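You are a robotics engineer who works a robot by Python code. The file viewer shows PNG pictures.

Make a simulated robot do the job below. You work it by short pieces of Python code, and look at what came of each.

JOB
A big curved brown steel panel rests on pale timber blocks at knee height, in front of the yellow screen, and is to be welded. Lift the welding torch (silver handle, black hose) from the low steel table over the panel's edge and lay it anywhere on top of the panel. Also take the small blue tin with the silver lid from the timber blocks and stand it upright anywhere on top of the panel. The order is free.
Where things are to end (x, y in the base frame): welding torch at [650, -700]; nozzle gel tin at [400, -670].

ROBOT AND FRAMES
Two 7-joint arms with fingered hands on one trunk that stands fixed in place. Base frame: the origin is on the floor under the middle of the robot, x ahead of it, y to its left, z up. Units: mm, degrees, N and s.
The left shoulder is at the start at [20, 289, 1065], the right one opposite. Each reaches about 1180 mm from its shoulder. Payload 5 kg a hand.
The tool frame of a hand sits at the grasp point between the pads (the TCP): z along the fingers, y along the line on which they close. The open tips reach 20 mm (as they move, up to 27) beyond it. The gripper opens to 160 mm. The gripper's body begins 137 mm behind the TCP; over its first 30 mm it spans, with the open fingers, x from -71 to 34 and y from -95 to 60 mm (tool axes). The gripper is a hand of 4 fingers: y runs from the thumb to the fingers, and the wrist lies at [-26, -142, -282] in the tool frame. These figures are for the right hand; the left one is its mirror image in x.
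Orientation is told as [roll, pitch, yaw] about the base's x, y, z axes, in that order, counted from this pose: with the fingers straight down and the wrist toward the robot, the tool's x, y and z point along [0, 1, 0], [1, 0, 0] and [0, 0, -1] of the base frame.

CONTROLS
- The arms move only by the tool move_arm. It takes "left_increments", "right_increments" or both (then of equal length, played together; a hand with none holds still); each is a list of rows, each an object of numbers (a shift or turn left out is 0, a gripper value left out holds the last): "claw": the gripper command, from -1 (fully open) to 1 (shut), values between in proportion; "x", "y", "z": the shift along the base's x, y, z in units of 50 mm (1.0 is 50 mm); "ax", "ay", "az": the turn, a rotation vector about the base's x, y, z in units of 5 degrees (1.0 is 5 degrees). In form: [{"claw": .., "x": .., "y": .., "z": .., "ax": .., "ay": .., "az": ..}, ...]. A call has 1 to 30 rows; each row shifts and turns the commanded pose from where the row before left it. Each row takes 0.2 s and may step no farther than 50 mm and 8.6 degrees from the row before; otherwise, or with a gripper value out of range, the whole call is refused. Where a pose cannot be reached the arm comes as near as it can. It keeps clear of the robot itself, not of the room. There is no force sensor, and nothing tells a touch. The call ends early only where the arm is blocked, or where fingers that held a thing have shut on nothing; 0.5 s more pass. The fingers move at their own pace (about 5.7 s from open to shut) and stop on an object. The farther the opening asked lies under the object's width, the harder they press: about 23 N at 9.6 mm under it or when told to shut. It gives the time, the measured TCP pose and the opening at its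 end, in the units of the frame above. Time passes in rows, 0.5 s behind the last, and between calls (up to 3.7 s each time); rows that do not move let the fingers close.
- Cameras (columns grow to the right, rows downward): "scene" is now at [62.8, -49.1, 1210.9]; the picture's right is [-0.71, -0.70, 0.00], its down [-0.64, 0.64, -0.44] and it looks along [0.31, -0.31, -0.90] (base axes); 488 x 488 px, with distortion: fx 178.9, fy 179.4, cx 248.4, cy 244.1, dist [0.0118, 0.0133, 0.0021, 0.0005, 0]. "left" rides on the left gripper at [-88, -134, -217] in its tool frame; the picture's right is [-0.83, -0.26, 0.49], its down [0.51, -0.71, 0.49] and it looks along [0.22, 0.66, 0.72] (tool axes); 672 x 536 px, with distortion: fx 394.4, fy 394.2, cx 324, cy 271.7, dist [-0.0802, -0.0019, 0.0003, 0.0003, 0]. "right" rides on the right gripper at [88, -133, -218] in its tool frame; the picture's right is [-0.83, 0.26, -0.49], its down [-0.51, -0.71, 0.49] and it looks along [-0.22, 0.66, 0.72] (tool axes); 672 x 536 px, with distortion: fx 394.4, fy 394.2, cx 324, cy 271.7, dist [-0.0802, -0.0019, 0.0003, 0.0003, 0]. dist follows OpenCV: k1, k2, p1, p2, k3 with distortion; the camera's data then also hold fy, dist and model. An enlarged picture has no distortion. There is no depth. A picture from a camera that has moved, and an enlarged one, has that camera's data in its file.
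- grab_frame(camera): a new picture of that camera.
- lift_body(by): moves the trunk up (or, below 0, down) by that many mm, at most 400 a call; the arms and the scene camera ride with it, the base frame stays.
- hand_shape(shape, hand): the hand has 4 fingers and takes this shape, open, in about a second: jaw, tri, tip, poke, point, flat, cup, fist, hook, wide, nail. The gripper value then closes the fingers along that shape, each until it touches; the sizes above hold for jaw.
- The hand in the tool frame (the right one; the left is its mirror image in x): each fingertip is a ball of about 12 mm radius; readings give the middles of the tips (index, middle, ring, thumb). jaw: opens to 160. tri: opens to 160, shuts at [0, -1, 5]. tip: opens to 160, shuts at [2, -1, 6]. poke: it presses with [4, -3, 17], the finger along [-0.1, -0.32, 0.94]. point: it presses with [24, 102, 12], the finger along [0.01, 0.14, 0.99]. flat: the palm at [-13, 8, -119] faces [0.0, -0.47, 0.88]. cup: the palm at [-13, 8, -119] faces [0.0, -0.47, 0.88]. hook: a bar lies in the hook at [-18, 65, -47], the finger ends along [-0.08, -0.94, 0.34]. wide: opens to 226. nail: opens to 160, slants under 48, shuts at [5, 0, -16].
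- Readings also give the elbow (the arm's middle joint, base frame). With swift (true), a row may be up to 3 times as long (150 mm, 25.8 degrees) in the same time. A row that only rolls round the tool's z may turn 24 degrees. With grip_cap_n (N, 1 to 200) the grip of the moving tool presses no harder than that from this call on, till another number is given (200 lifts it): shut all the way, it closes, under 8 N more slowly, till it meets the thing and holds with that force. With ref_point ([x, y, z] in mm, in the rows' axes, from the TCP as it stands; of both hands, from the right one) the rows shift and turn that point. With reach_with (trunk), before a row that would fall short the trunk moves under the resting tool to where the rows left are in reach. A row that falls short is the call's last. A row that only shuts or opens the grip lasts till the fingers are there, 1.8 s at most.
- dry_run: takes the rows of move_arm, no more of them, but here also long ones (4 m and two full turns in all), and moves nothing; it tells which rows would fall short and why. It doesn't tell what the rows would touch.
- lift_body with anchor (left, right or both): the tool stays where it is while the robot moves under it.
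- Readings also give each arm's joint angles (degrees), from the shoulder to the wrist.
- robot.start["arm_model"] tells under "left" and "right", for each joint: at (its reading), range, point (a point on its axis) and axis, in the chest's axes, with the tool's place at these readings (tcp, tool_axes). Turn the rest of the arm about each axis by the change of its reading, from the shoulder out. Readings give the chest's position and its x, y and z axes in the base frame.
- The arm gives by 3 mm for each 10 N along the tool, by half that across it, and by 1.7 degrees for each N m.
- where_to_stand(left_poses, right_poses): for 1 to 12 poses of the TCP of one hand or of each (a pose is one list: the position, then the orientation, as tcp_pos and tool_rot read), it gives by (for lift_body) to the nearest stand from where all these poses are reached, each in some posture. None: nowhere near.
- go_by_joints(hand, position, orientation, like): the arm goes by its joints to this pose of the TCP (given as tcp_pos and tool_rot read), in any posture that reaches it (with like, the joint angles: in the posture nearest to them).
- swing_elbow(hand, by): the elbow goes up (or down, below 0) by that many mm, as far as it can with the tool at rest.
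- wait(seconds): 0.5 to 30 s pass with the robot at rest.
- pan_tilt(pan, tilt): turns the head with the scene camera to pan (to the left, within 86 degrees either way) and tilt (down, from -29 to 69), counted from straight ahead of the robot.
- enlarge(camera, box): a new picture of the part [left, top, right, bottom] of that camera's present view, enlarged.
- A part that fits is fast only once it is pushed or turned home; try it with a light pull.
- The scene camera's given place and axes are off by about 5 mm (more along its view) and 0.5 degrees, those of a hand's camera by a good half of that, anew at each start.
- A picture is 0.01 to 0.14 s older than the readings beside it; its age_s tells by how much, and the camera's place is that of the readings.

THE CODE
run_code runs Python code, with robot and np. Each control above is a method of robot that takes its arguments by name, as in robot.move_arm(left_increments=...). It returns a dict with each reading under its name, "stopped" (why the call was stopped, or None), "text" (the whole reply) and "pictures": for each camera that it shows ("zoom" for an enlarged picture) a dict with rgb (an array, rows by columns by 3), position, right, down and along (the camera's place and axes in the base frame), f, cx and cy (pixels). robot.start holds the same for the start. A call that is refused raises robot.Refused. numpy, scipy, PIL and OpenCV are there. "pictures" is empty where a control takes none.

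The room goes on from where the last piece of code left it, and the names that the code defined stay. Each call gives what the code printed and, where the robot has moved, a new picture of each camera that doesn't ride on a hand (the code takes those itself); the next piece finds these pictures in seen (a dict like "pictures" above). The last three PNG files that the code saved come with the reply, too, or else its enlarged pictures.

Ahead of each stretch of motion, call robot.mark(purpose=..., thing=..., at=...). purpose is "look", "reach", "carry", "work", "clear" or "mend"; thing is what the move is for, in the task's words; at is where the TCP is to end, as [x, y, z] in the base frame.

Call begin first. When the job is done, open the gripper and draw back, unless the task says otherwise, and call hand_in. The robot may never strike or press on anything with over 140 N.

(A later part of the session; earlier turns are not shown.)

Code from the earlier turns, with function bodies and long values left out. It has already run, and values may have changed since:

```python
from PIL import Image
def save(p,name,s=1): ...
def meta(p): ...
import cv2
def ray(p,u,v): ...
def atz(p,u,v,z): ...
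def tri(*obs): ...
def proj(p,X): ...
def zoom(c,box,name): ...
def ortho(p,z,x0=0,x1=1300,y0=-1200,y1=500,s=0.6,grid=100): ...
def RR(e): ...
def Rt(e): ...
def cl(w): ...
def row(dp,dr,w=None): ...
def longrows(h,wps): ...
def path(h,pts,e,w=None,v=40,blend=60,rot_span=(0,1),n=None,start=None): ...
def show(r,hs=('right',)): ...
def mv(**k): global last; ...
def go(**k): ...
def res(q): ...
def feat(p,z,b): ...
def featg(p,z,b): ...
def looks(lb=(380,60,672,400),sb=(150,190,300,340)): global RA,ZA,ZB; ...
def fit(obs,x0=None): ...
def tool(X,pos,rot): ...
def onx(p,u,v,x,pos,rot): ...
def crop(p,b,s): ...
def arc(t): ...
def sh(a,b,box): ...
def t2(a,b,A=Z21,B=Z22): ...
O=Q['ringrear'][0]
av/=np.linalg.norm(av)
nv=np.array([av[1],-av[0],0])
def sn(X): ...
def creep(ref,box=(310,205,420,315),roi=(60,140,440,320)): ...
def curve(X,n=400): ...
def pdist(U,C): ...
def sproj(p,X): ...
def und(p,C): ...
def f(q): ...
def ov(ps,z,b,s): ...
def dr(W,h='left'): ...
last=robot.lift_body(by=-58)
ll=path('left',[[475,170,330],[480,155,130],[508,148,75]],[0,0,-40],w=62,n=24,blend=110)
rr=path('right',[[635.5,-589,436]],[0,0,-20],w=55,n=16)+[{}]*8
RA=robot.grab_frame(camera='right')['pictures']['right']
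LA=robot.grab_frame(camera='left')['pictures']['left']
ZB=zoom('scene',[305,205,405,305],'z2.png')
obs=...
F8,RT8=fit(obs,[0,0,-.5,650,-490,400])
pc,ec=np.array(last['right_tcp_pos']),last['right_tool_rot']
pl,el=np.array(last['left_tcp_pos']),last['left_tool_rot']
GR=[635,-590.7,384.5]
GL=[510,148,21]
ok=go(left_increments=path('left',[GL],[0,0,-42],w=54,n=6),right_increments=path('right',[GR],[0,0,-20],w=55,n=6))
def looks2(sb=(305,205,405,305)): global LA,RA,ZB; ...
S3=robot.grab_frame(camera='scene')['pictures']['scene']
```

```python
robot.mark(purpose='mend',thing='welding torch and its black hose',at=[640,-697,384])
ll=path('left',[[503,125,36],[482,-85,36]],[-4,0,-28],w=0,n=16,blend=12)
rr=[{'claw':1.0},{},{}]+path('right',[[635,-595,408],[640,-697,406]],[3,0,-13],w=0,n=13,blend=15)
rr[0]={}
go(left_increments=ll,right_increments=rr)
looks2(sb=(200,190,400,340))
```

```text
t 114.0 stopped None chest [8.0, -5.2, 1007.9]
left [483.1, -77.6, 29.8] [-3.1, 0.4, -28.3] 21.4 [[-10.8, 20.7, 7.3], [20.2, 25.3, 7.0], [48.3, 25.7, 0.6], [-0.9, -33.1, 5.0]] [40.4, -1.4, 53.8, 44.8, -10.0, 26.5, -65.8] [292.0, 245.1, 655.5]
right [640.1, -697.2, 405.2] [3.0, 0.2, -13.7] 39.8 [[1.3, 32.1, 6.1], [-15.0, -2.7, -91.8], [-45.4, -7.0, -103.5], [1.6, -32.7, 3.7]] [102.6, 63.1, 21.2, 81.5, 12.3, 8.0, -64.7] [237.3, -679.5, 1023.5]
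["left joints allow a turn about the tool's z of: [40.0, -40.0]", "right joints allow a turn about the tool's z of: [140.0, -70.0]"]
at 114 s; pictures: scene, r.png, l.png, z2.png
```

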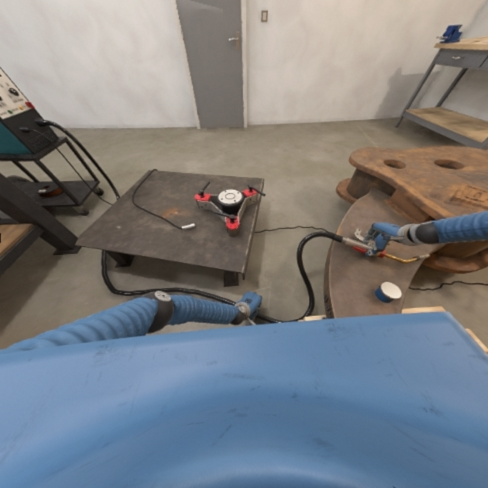

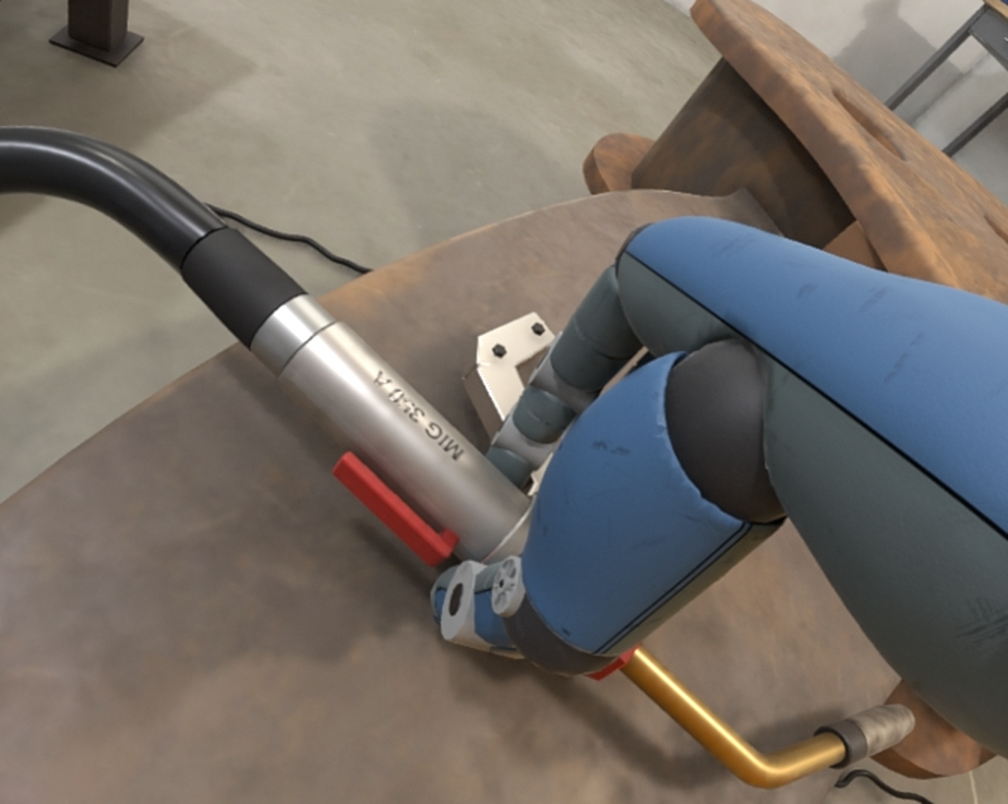

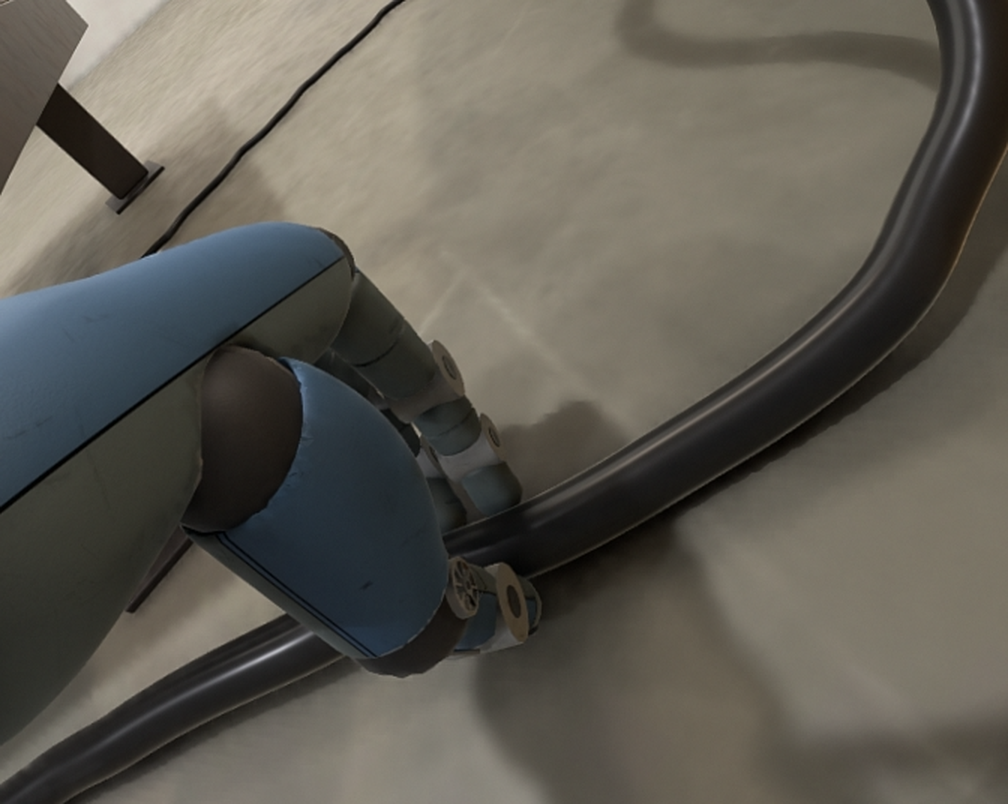

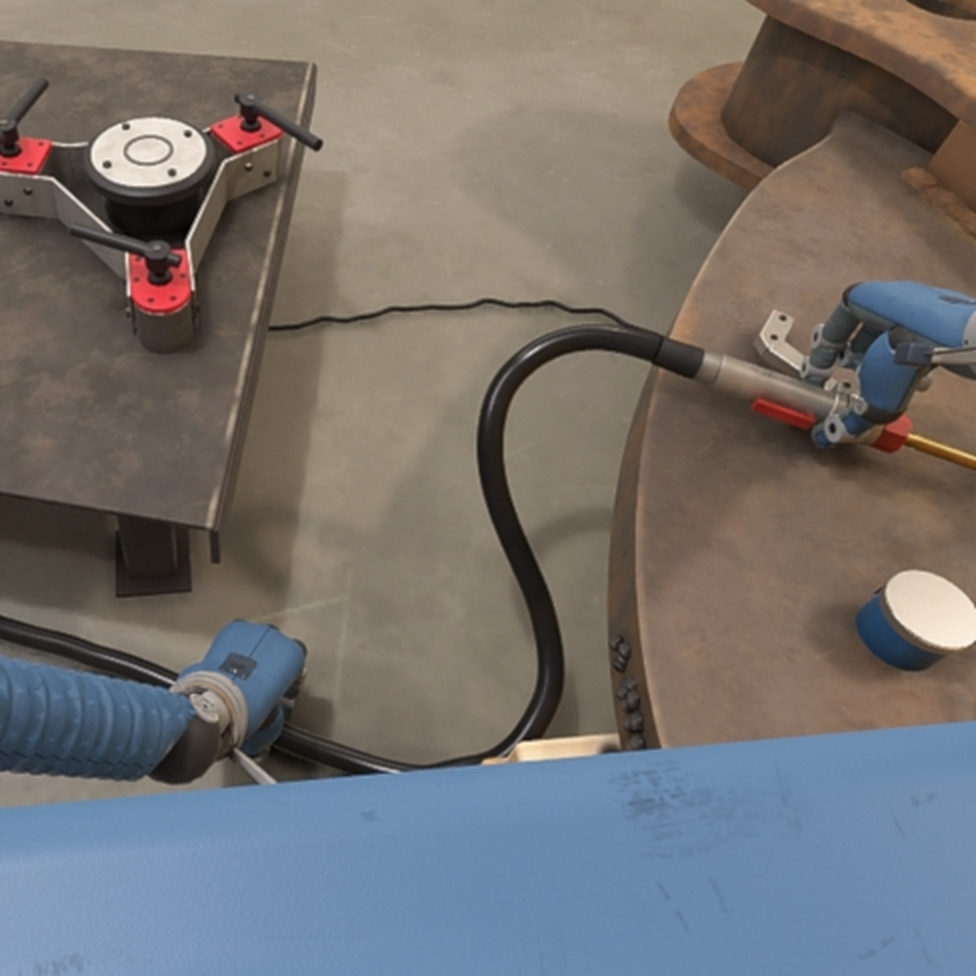

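```python
ZB16=ZB
robot.mark(purpose='mend',thing='welding torch and its black hose',at=[641,-700,383])
rr=path('right',[[641,-700,382]],[0,0,-10],n=6)+[{}]*4
ll=[row([0,1,-2],[0,0,0]),row([0,1,-3],[0,0,0]),row([0,1,-2],[0,0,0],70)]+[{}]*7
go(left_increments=ll,right_increments=rr)
looks2(sb=(200,190,400,340))
```

```text
t 116.2 stopped None chest [5.6, -4.6, 1007.6]
left [481.6, -80.4, 26.1] [-4.1, 0.2, -27.3] 67.7 [[-10.5, 47.6, 5.6], [18.9, 46.8, 6.2], [47.9, 48.0, 1.9], [0.5, -48.8, 4.8]] [39.4, -2.1, 54.5, 42.6, -10.9, 25.3, -64.4] [288.5, 244.0, 651.1]
right [641.3, -699.1, 385.9] [-0.1, 0.0, -10.3] 40.1 [[1.3, 32.1, 6.1], [-15.0, -2.7, -91.8], [-45.4, -7.0, -103.5], [2.7, -33.3, 4.3]] [97.7, 61.9, 24.8, 79.1, 9.2, 8.4, -65.7] [244.0, -678.6, 1006.0]
["left joints allow a turn about the tool's z of: [40.0, -40.0]", "right joints allow a turn about the tool's z of: [130.0, -60.0]"]
at 116 s; pictures: scene, r.png, l.png, z2.png
```

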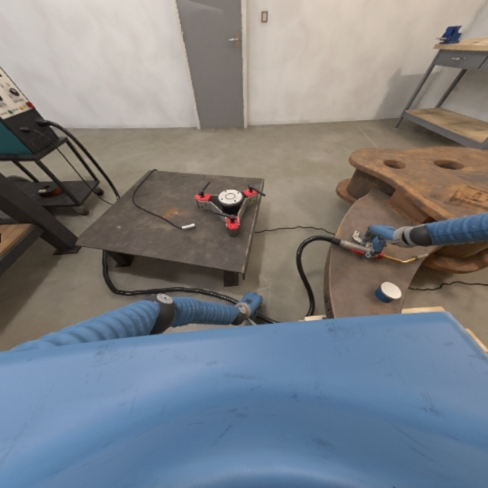

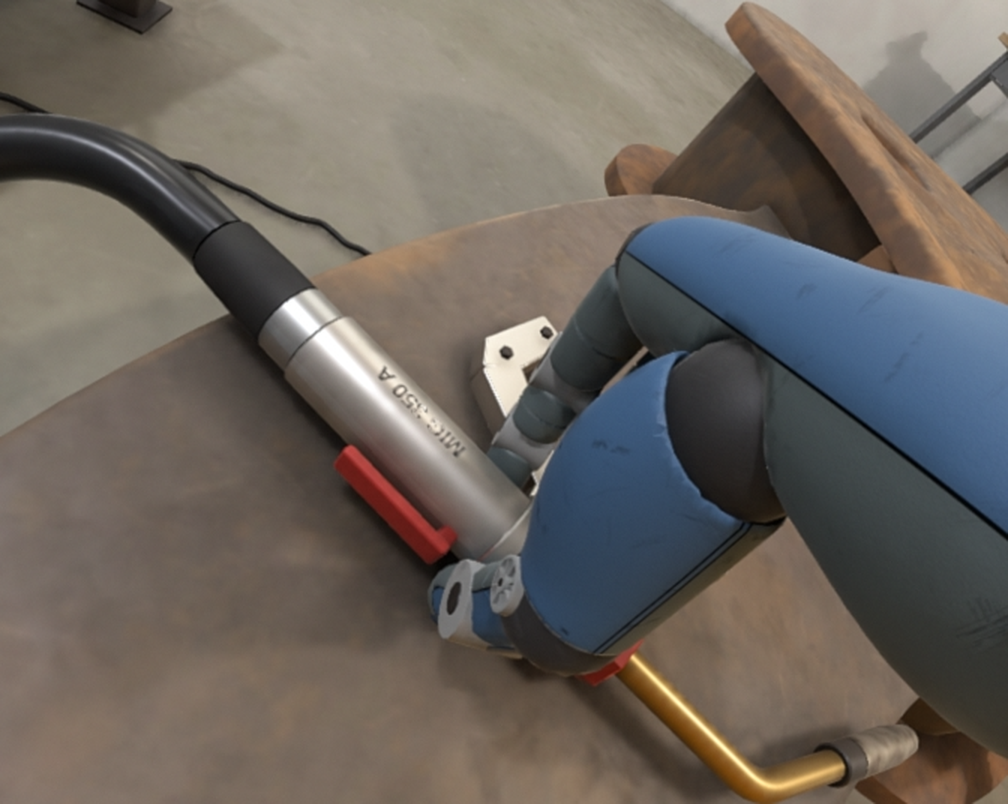

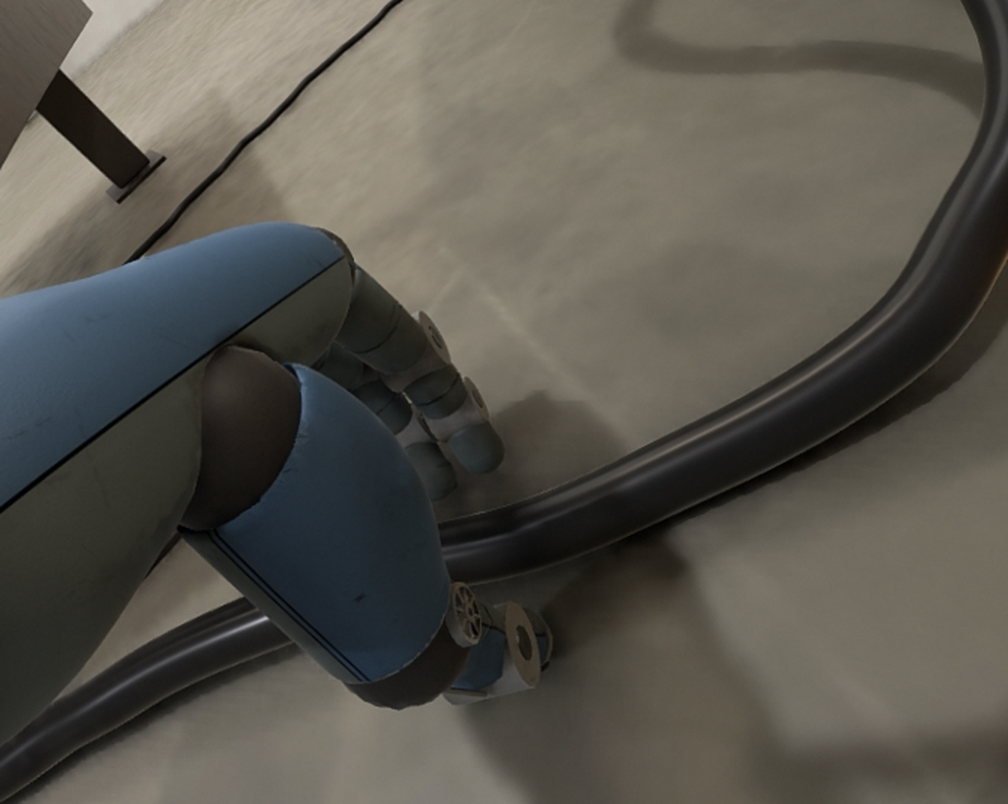

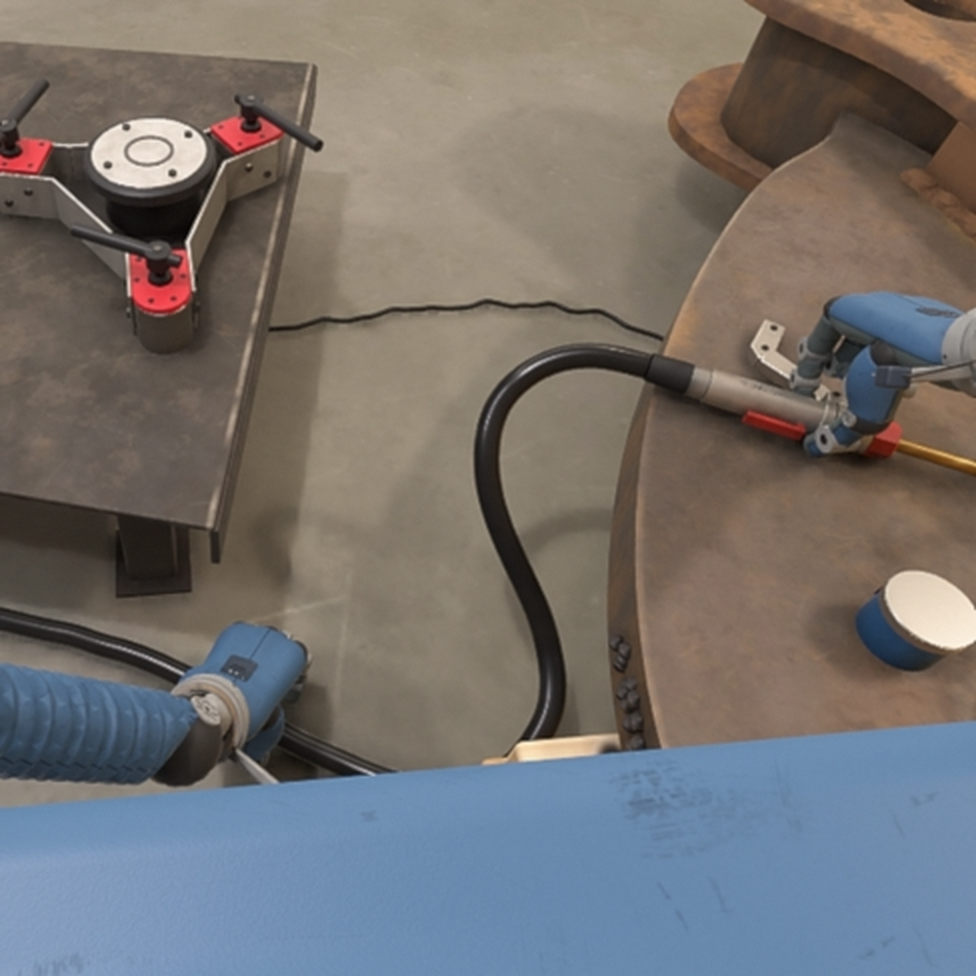

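```python
ZD0=robot.enlarge(camera='scene',box=[315,200,425,310])['pictures']['zoom']
robot.mark(purpose='clear',thing='welding torch and its black hose',at=[641,-699,386])
ll=path('left',[[465,10,330],[520,270,540]],[0,0,-25],w=68,n=20,blend=110)
for r_ in ll[11:]: r_['claw']=-1
rr=[row([0,0,0],[0,0,0],55),{},{},row([0,0,1],[0,0,0]),row([0,0,1],[0,0,0])]+[{}]*15
go(left_increments=ll,right_increments=rr)
looks2(sb=(315,200,425,310))
_=creep(ZD0,box=(315,200,425,310),roi=(50,130,190,260))
```

```text
t 121.6 stopped None chest [6.1, -1.7, 1008.5]
left [520.3, 268.9, 540.2] [-0.1, 0.2, -25.1] 157.3 [[-11.0, 91.8, 5.0], [18.8, 92.7, 5.5], [47.9, 93.1, 0.4], [-0.4, -93.3, 3.6]] [110.6, 58.9, 35.1, 130.2, 26.3, 37.0, -100.0] [262.3, 662.7, 1067.1]
right [641.0, -700.6, 384.8] [-0.3, 0.0, -9.2] 54.7 [[0.4, 40.0, 6.9], [-14.4, -5.1, -73.9], [-45.2, -10.9, -86.9], [0.3, -41.7, 4.8]] [96.3, 62.2, 26.2, 78.0, 8.1, 7.0, -66.1] [242.4, -679.9, 999.9]
["left joints allow a turn about the tool's z of: [220.0, -320.0]", "right joints allow a turn about the tool's z of: [140.0, -70.0]"]
flow px [ 1.84 -6.4 ]
at 122 s; pictures: scene, r.png, l.png, z2.png
```

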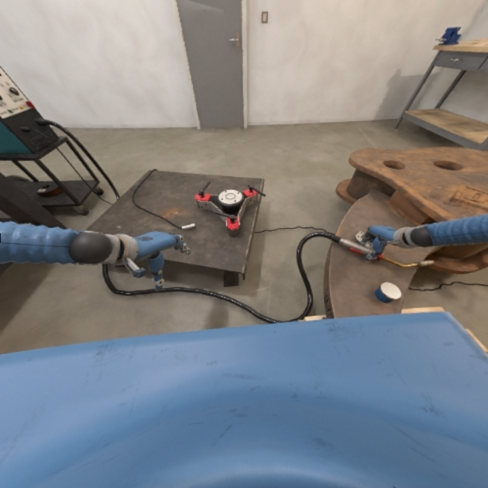

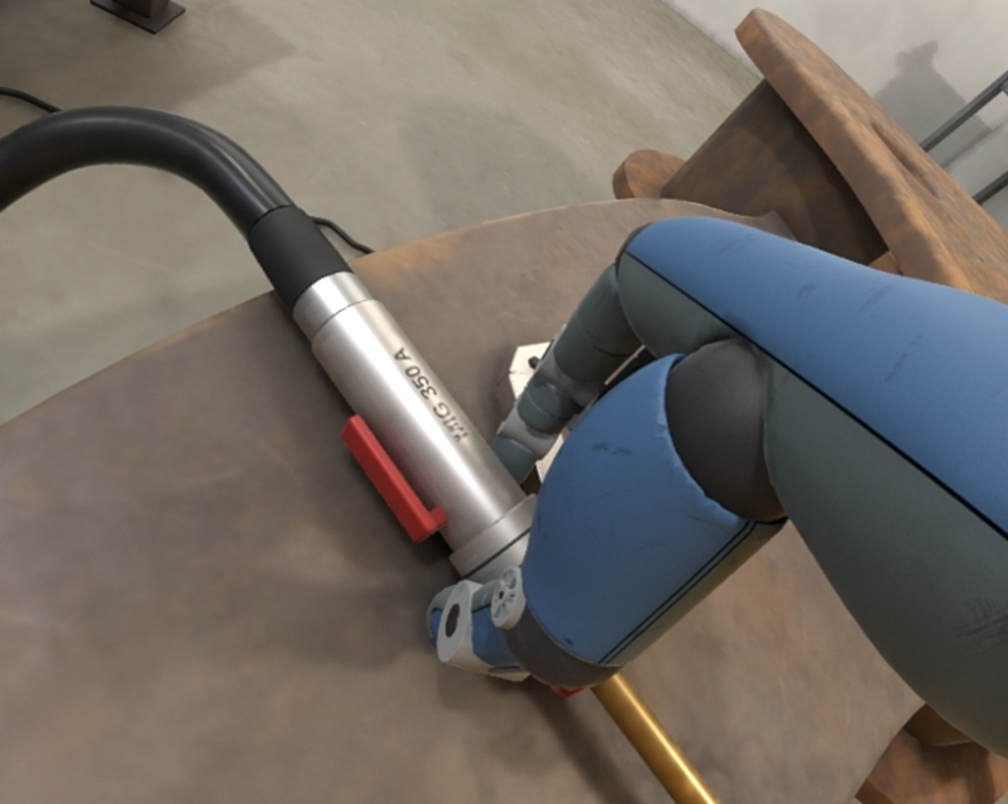

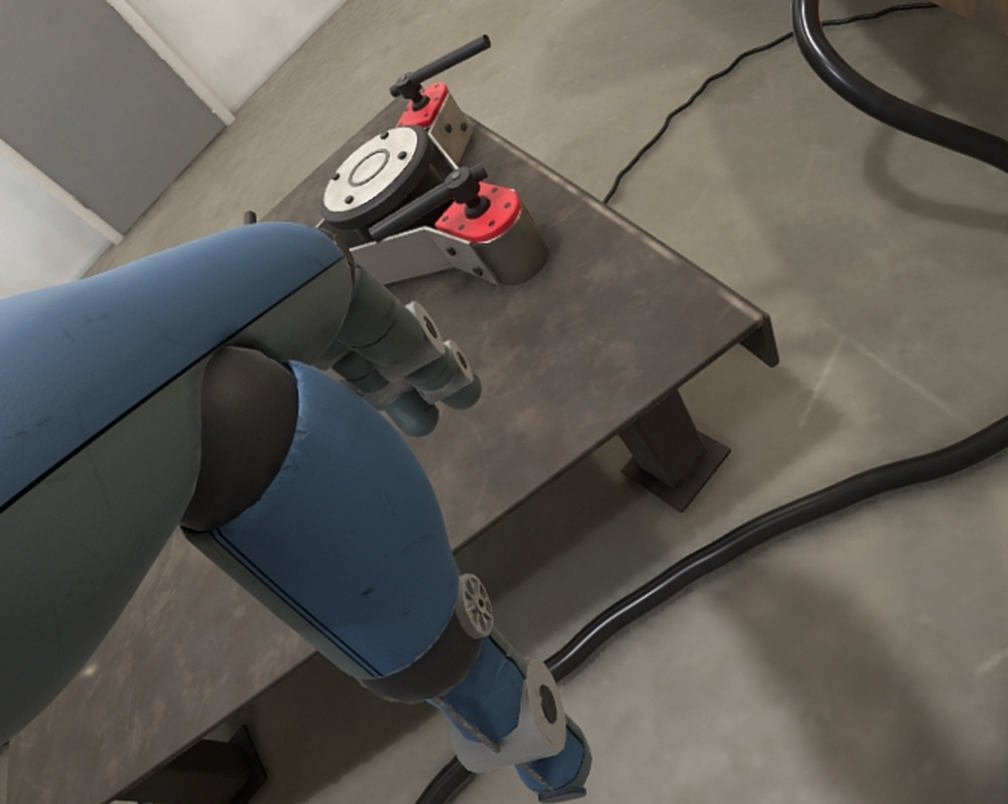

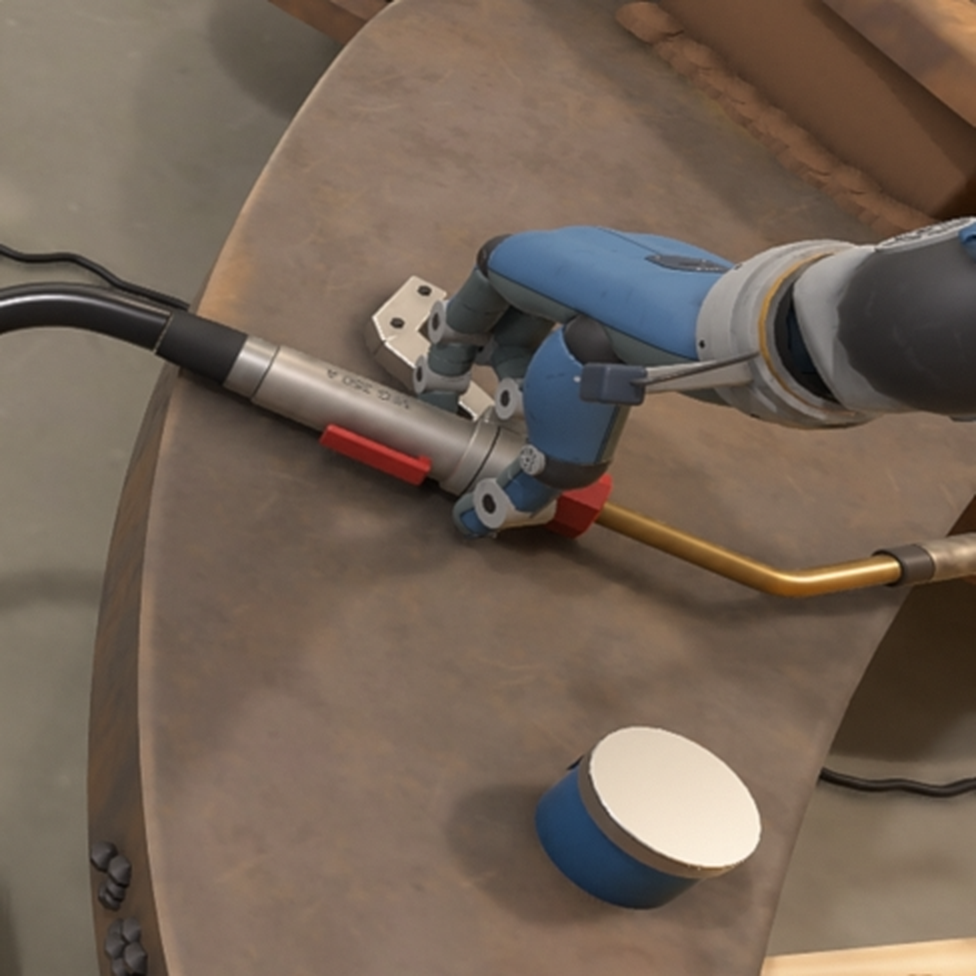

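```python
RA17,ZB17=RA,ZB
obs=[(ZB,n,u/2,v/2) for n,u,v in [('step',267,374),('sleeve',166,332),('tr',327,436),('tf',423,472),('k1',424,290),('k2',398,323),('A',332,375),('M',404,403),('bend',784,584)]]+[(RA,n,u/1.5,v/1.5) for n,u,v in [('tr',350,426),('tf',425,533),('k2',534,363),('A',401,354),('M',460,434),('step',344,322),('sleeve',270,224)]]
F9,RT9=fit(obs,[0,0,-.6,700,-600,400])
pc,ec=np.array(last['right_tcp_pos']),last['right_tool_rot']
for i in (0,3):
    X=pc+Rt(ec)@np.array(last['right_fingertips'][i]);print(i,X,sn(RT9.inv().apply(X-F9(O))+O))
print(F9(O+5*av-1.5*nv))
```

```text
res [1.85 2.51 1.47 2.42 0.56 1.25 2.61 1.56 4.4  0.31 0.96 1.48 1.8  1.4  1.26 1.92] euler [ -2.35  -0.23 -45.2 ]
b1 [ 653.85 -722.69  408.7 ]
b2 [ 642.84 -735.45  409.2 ]
M [ 668.41 -667.5   408.07]
ringrear [ 641.3  -700.45  388.31]
step [ 717.19 -607.5   384.36]
k1 [ 779.23 -745.72  384.21]
k2 [ 753.26 -714.16  384.29]
A [ 697.29 -635.16  406.88]
bend [ 527.5  -833.76  389.83]
tip [ 539.38 -982.33  390.83]
tr [ 665.14 -626.2   385.02]
tf [ 627.93 -668.93  385.86]
sleeve [ 758.26 -557.19  381.68]
0 [ 680.54 -706.64  377.9 ] [ 98.4  34.3 313.4]
3 [ 599.88 -693.66  380.  ] [ 57.4 -36.4 313.8]
[ 643.18 -695.78  383.51]
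at 122 s; pictures: none, as the robot has not moved
```

```python
robot.mark(purpose='clear',thing='welding torch',at=[620,-670,560])
a=path('right',[[643,-696,388]],[0,0,-24],w=58,n=5)
b=path('right',[[643,-696,462],[620,-670,560]],[0,0,-24],n=12,blend=30,start=([643,-696,388],[0,0,-24]))
for i,r_ in enumerate(b): r_['claw']=cl(58 if i<3 else 160)
go(right_increments=a+b)
ZE0=robot.enlarge(camera='scene',box=[315,200,435,320])['pictures']['zoom']
last=robot.wait(seconds=3);show(last)
looks2(sb=(315,200,435,320))
_=creep(ZE0,box=(315,200,435,320),roi=(50,130,300,280))
```

```text
t 125.4 stopped None chest [5.4, -2.0, 1007.9]
right [620.5, -669.7, 559.3] [0.4, -0.3, -24.0] 149.9 [[0.9, 89.3, 4.9], [-14.4, -5.1, -73.9], [-45.2, -10.9, -86.9], [0.6, -93.0, 3.6]] [137.2, 54.9, -6.0, 102.3, 35.1, 20.6, -70.3] [216.2, -657.2, 1172.2]
["right joints allow a turn about the tool's z of: [180.0, -140.0]"]
t 128.8 stopped None chest [5.5, -2.1, 1007.9]
right [620.2, -669.7, 559.0] [0.4, -0.2, -24.0] 149.9 [[0.9, 89.3, 4.9], [-14.4, -5.1, -73.9], [-45.2, -10.9, -86.9], [0.6, -93.0, 3.6]] [137.1, 54.6, -6.1, 102.2, 35.4, 20.4, -70.3] [217.1, -653.8, 1174.8]
flow px [-0.    0.02]
at 131 s; pictures: scene, r.png, l.png, z2.png
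```

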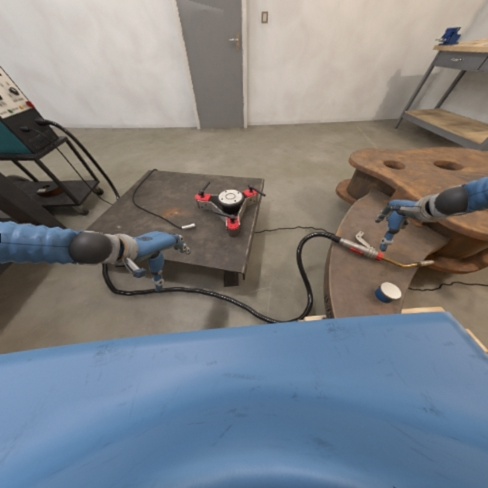

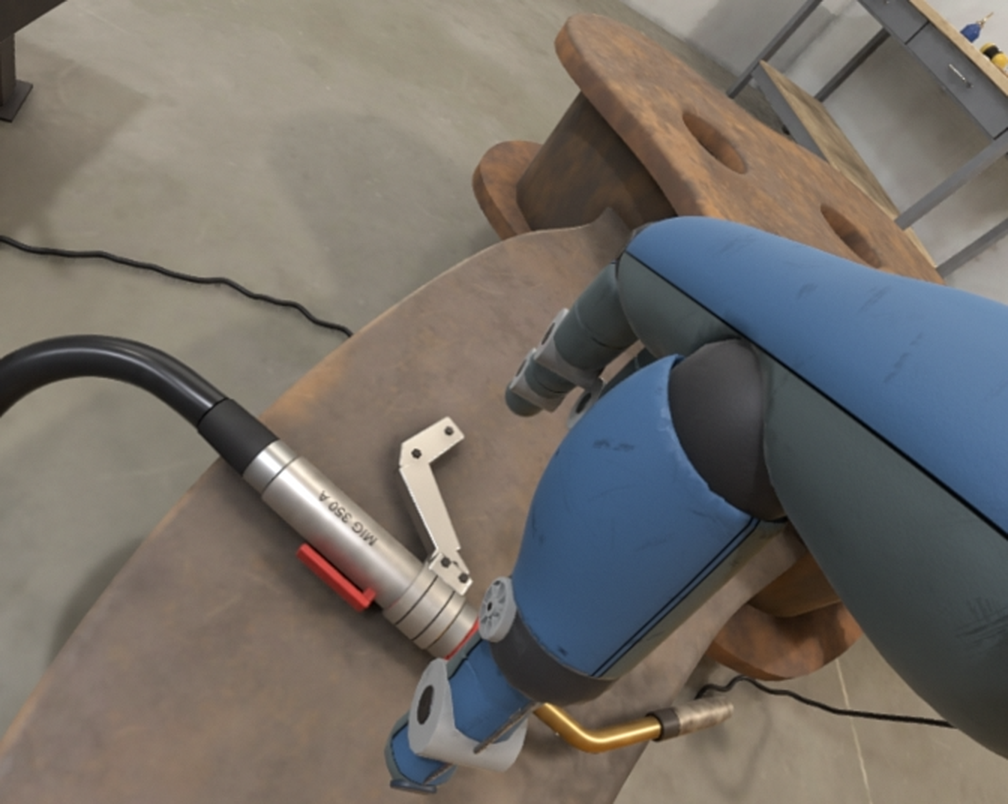

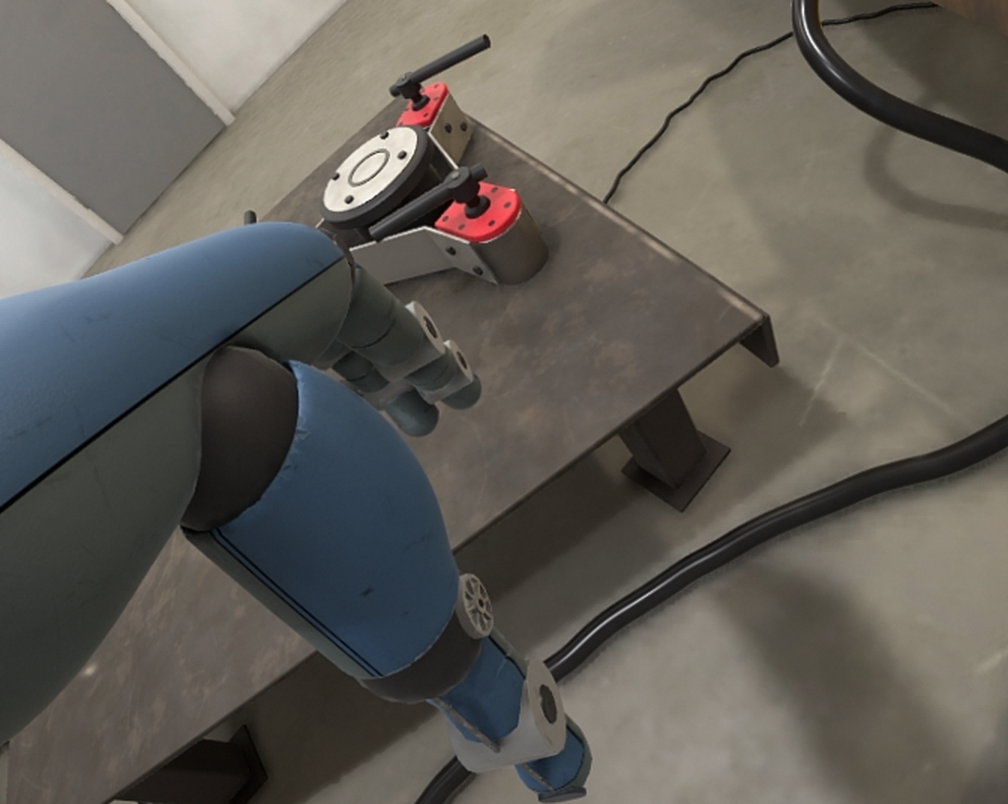

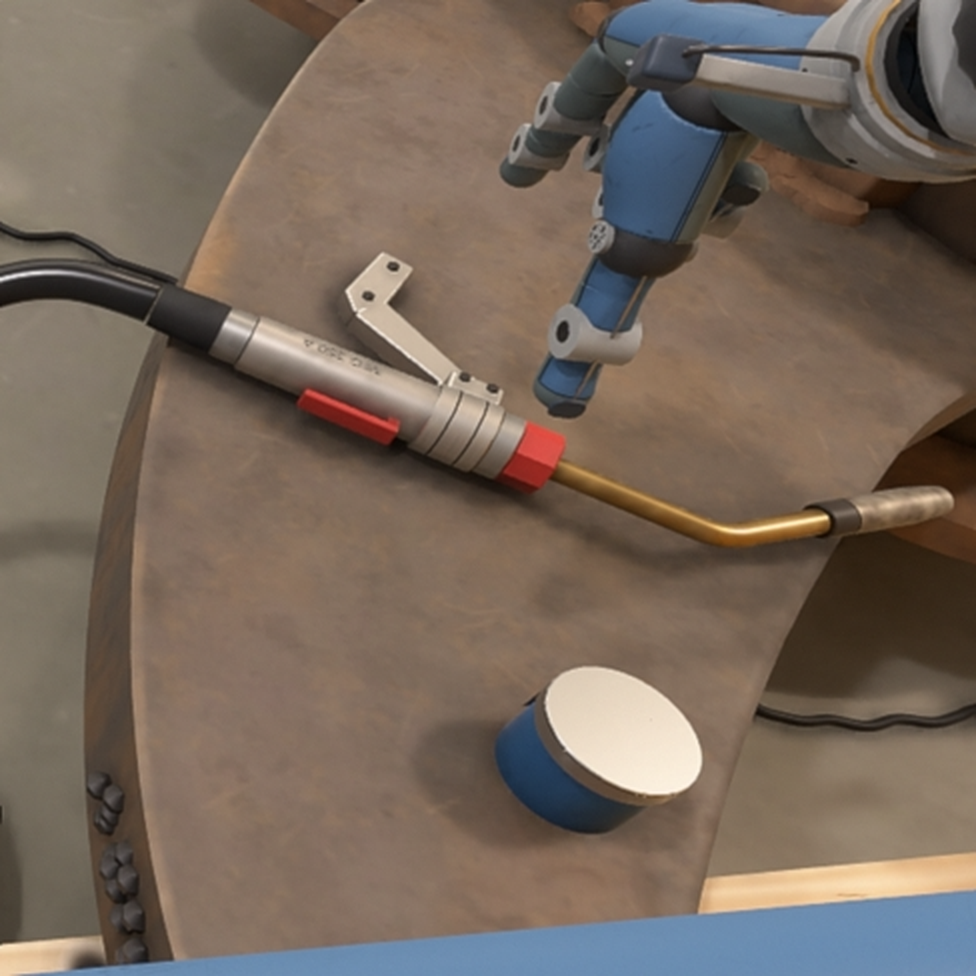

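```python
obs=[(ZB,n,u/2,v/2) for n,u,v in [('step',248,342),('tr',303,400),('tf',392,433),('k1',393,266),('k2',368,296),('A',308,343),('M',374,369),('bend',727,536),('tip',949,499),('b1',464,377),('b2',493,388)]]+[(RA,n,u/1.5,v/1.5) for n,u,v in [('tr',303,553),('tf',363,605),('k2',416,453),('k1',449,430),('A',323,496),('M',371,540),('step',282,476),('b1',445,562),('b2',464,577),('tip',730,707),('bend',590,743)]]
FA,RTA=fit(obs,[0,0,-.7,700,-600,400]);print('middle',FA(O+10*av))
print('tin lid',atz(ZB,622/2,730/2,421))
_=creep(ZE0,box=(315,200,435,320),roi=(50,130,300,280))
S4=robot.grab_frame(camera='scene')['pictures']['scene']
g=lambda p:cv2.cvtColor(p['rgb'],cv2.COLOR_RGB2GRAY)
Image.fromarray(np.stack([g(S3),g(S4),g(S4)],2)[40:340]).resize((1220,750),Image.LANCZOS).save('o1.png')
ZF=zoom('scene',[0,80,200,280],'z1.png');save(ZF,'z1.png',2)
```

```text
res [3.63 0.9  2.92 0.46 0.1  0.46 1.22 2.18 0.15 2.16 1.4  3.59 0.66 2.14 1.43 2.03 2.79 2.42 1.45 0.74 1.02 0.64] euler [ -4.17  -1.29 -45.22]
b1 [ 655.82 -724.79  406.46]
b2 [ 644.81 -737.51  407.51]
M [ 670.41 -669.68  403.72]
ringrear [ 643.1  -703.28  385.41]
step [ 719.   -610.6   377.44]
k1 [ 780.95 -748.81  381.62]
k2 [ 755.   -717.23  380.82]
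A [ 699.3  -637.42  401.11]
bend [ 529.22 -836.33  392.75]
tip [ 541.02 -984.79  398.92]
tr [ 666.95 -629.22  379.26]
tf [ 629.72 -671.85  381.96]
sleeve [ 760.08 -560.46  372.58]
middle [ 649.25 -695.87  380.07]
tin lid [ 399.88 -667.4   421.  ]
flow px [-0.    0.01]
(488, 488, 3) {'position': array([  96.1,   -8.4, 1170.8]), 'right': array([-0.09, -1.  , -0.  ]), 'down': array([-0.77,  0.07, -0.64]), 'along': array([ 0.64, -0.05, -0.77]), 'f': 443.1, 'cx': 581.6, 'cy': 399.5, 'age_s': 0.024}
at 134 s; pictures: o1.png, z1.png
```

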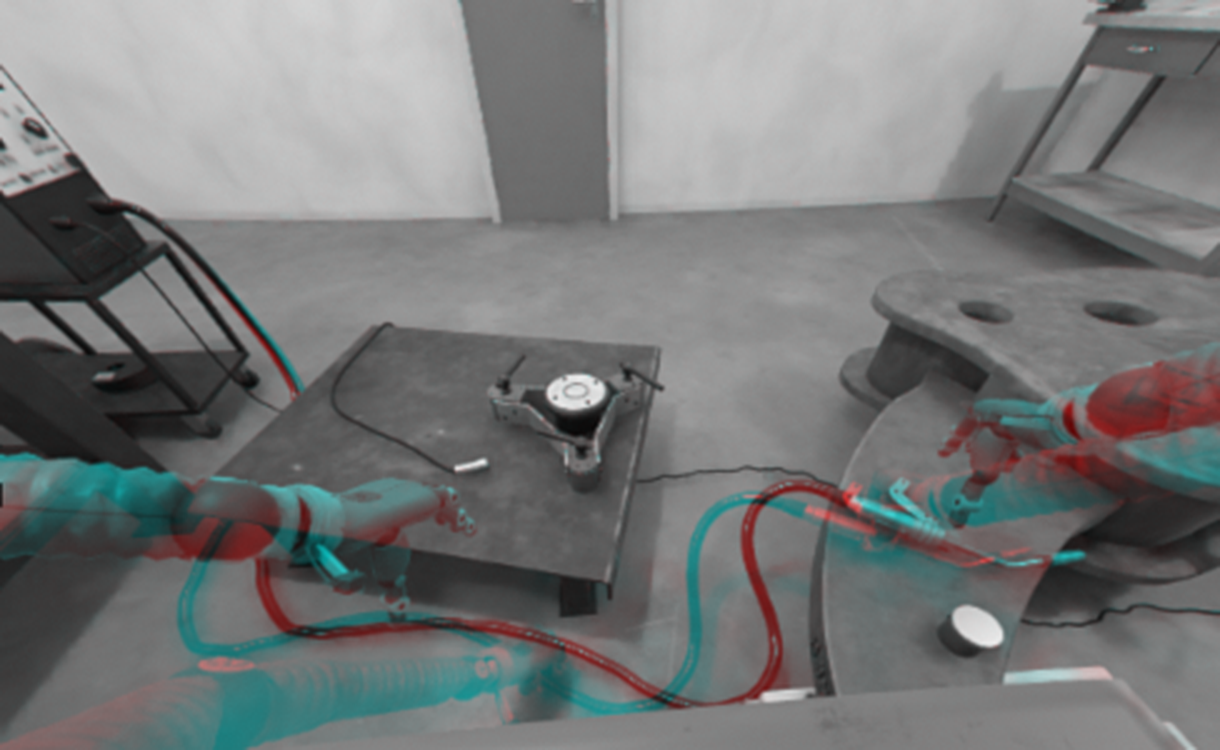

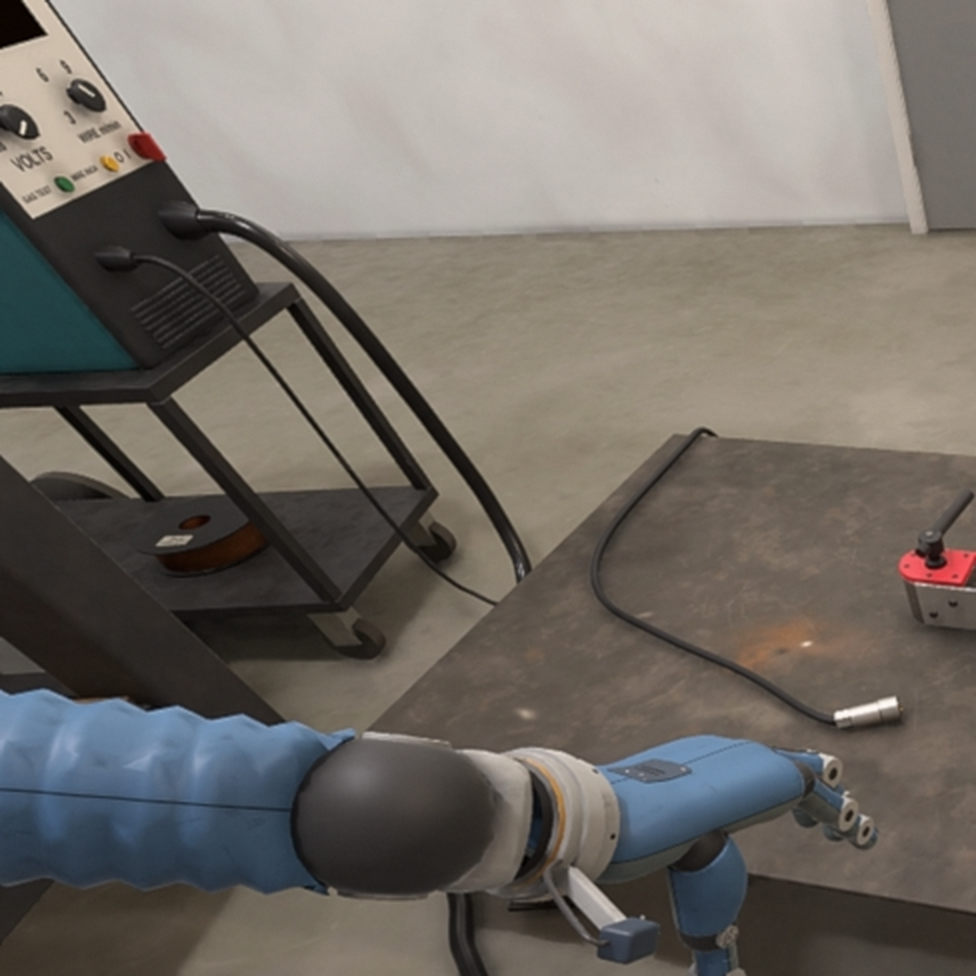

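Request:
hand_in()

```text
Handed in.
```

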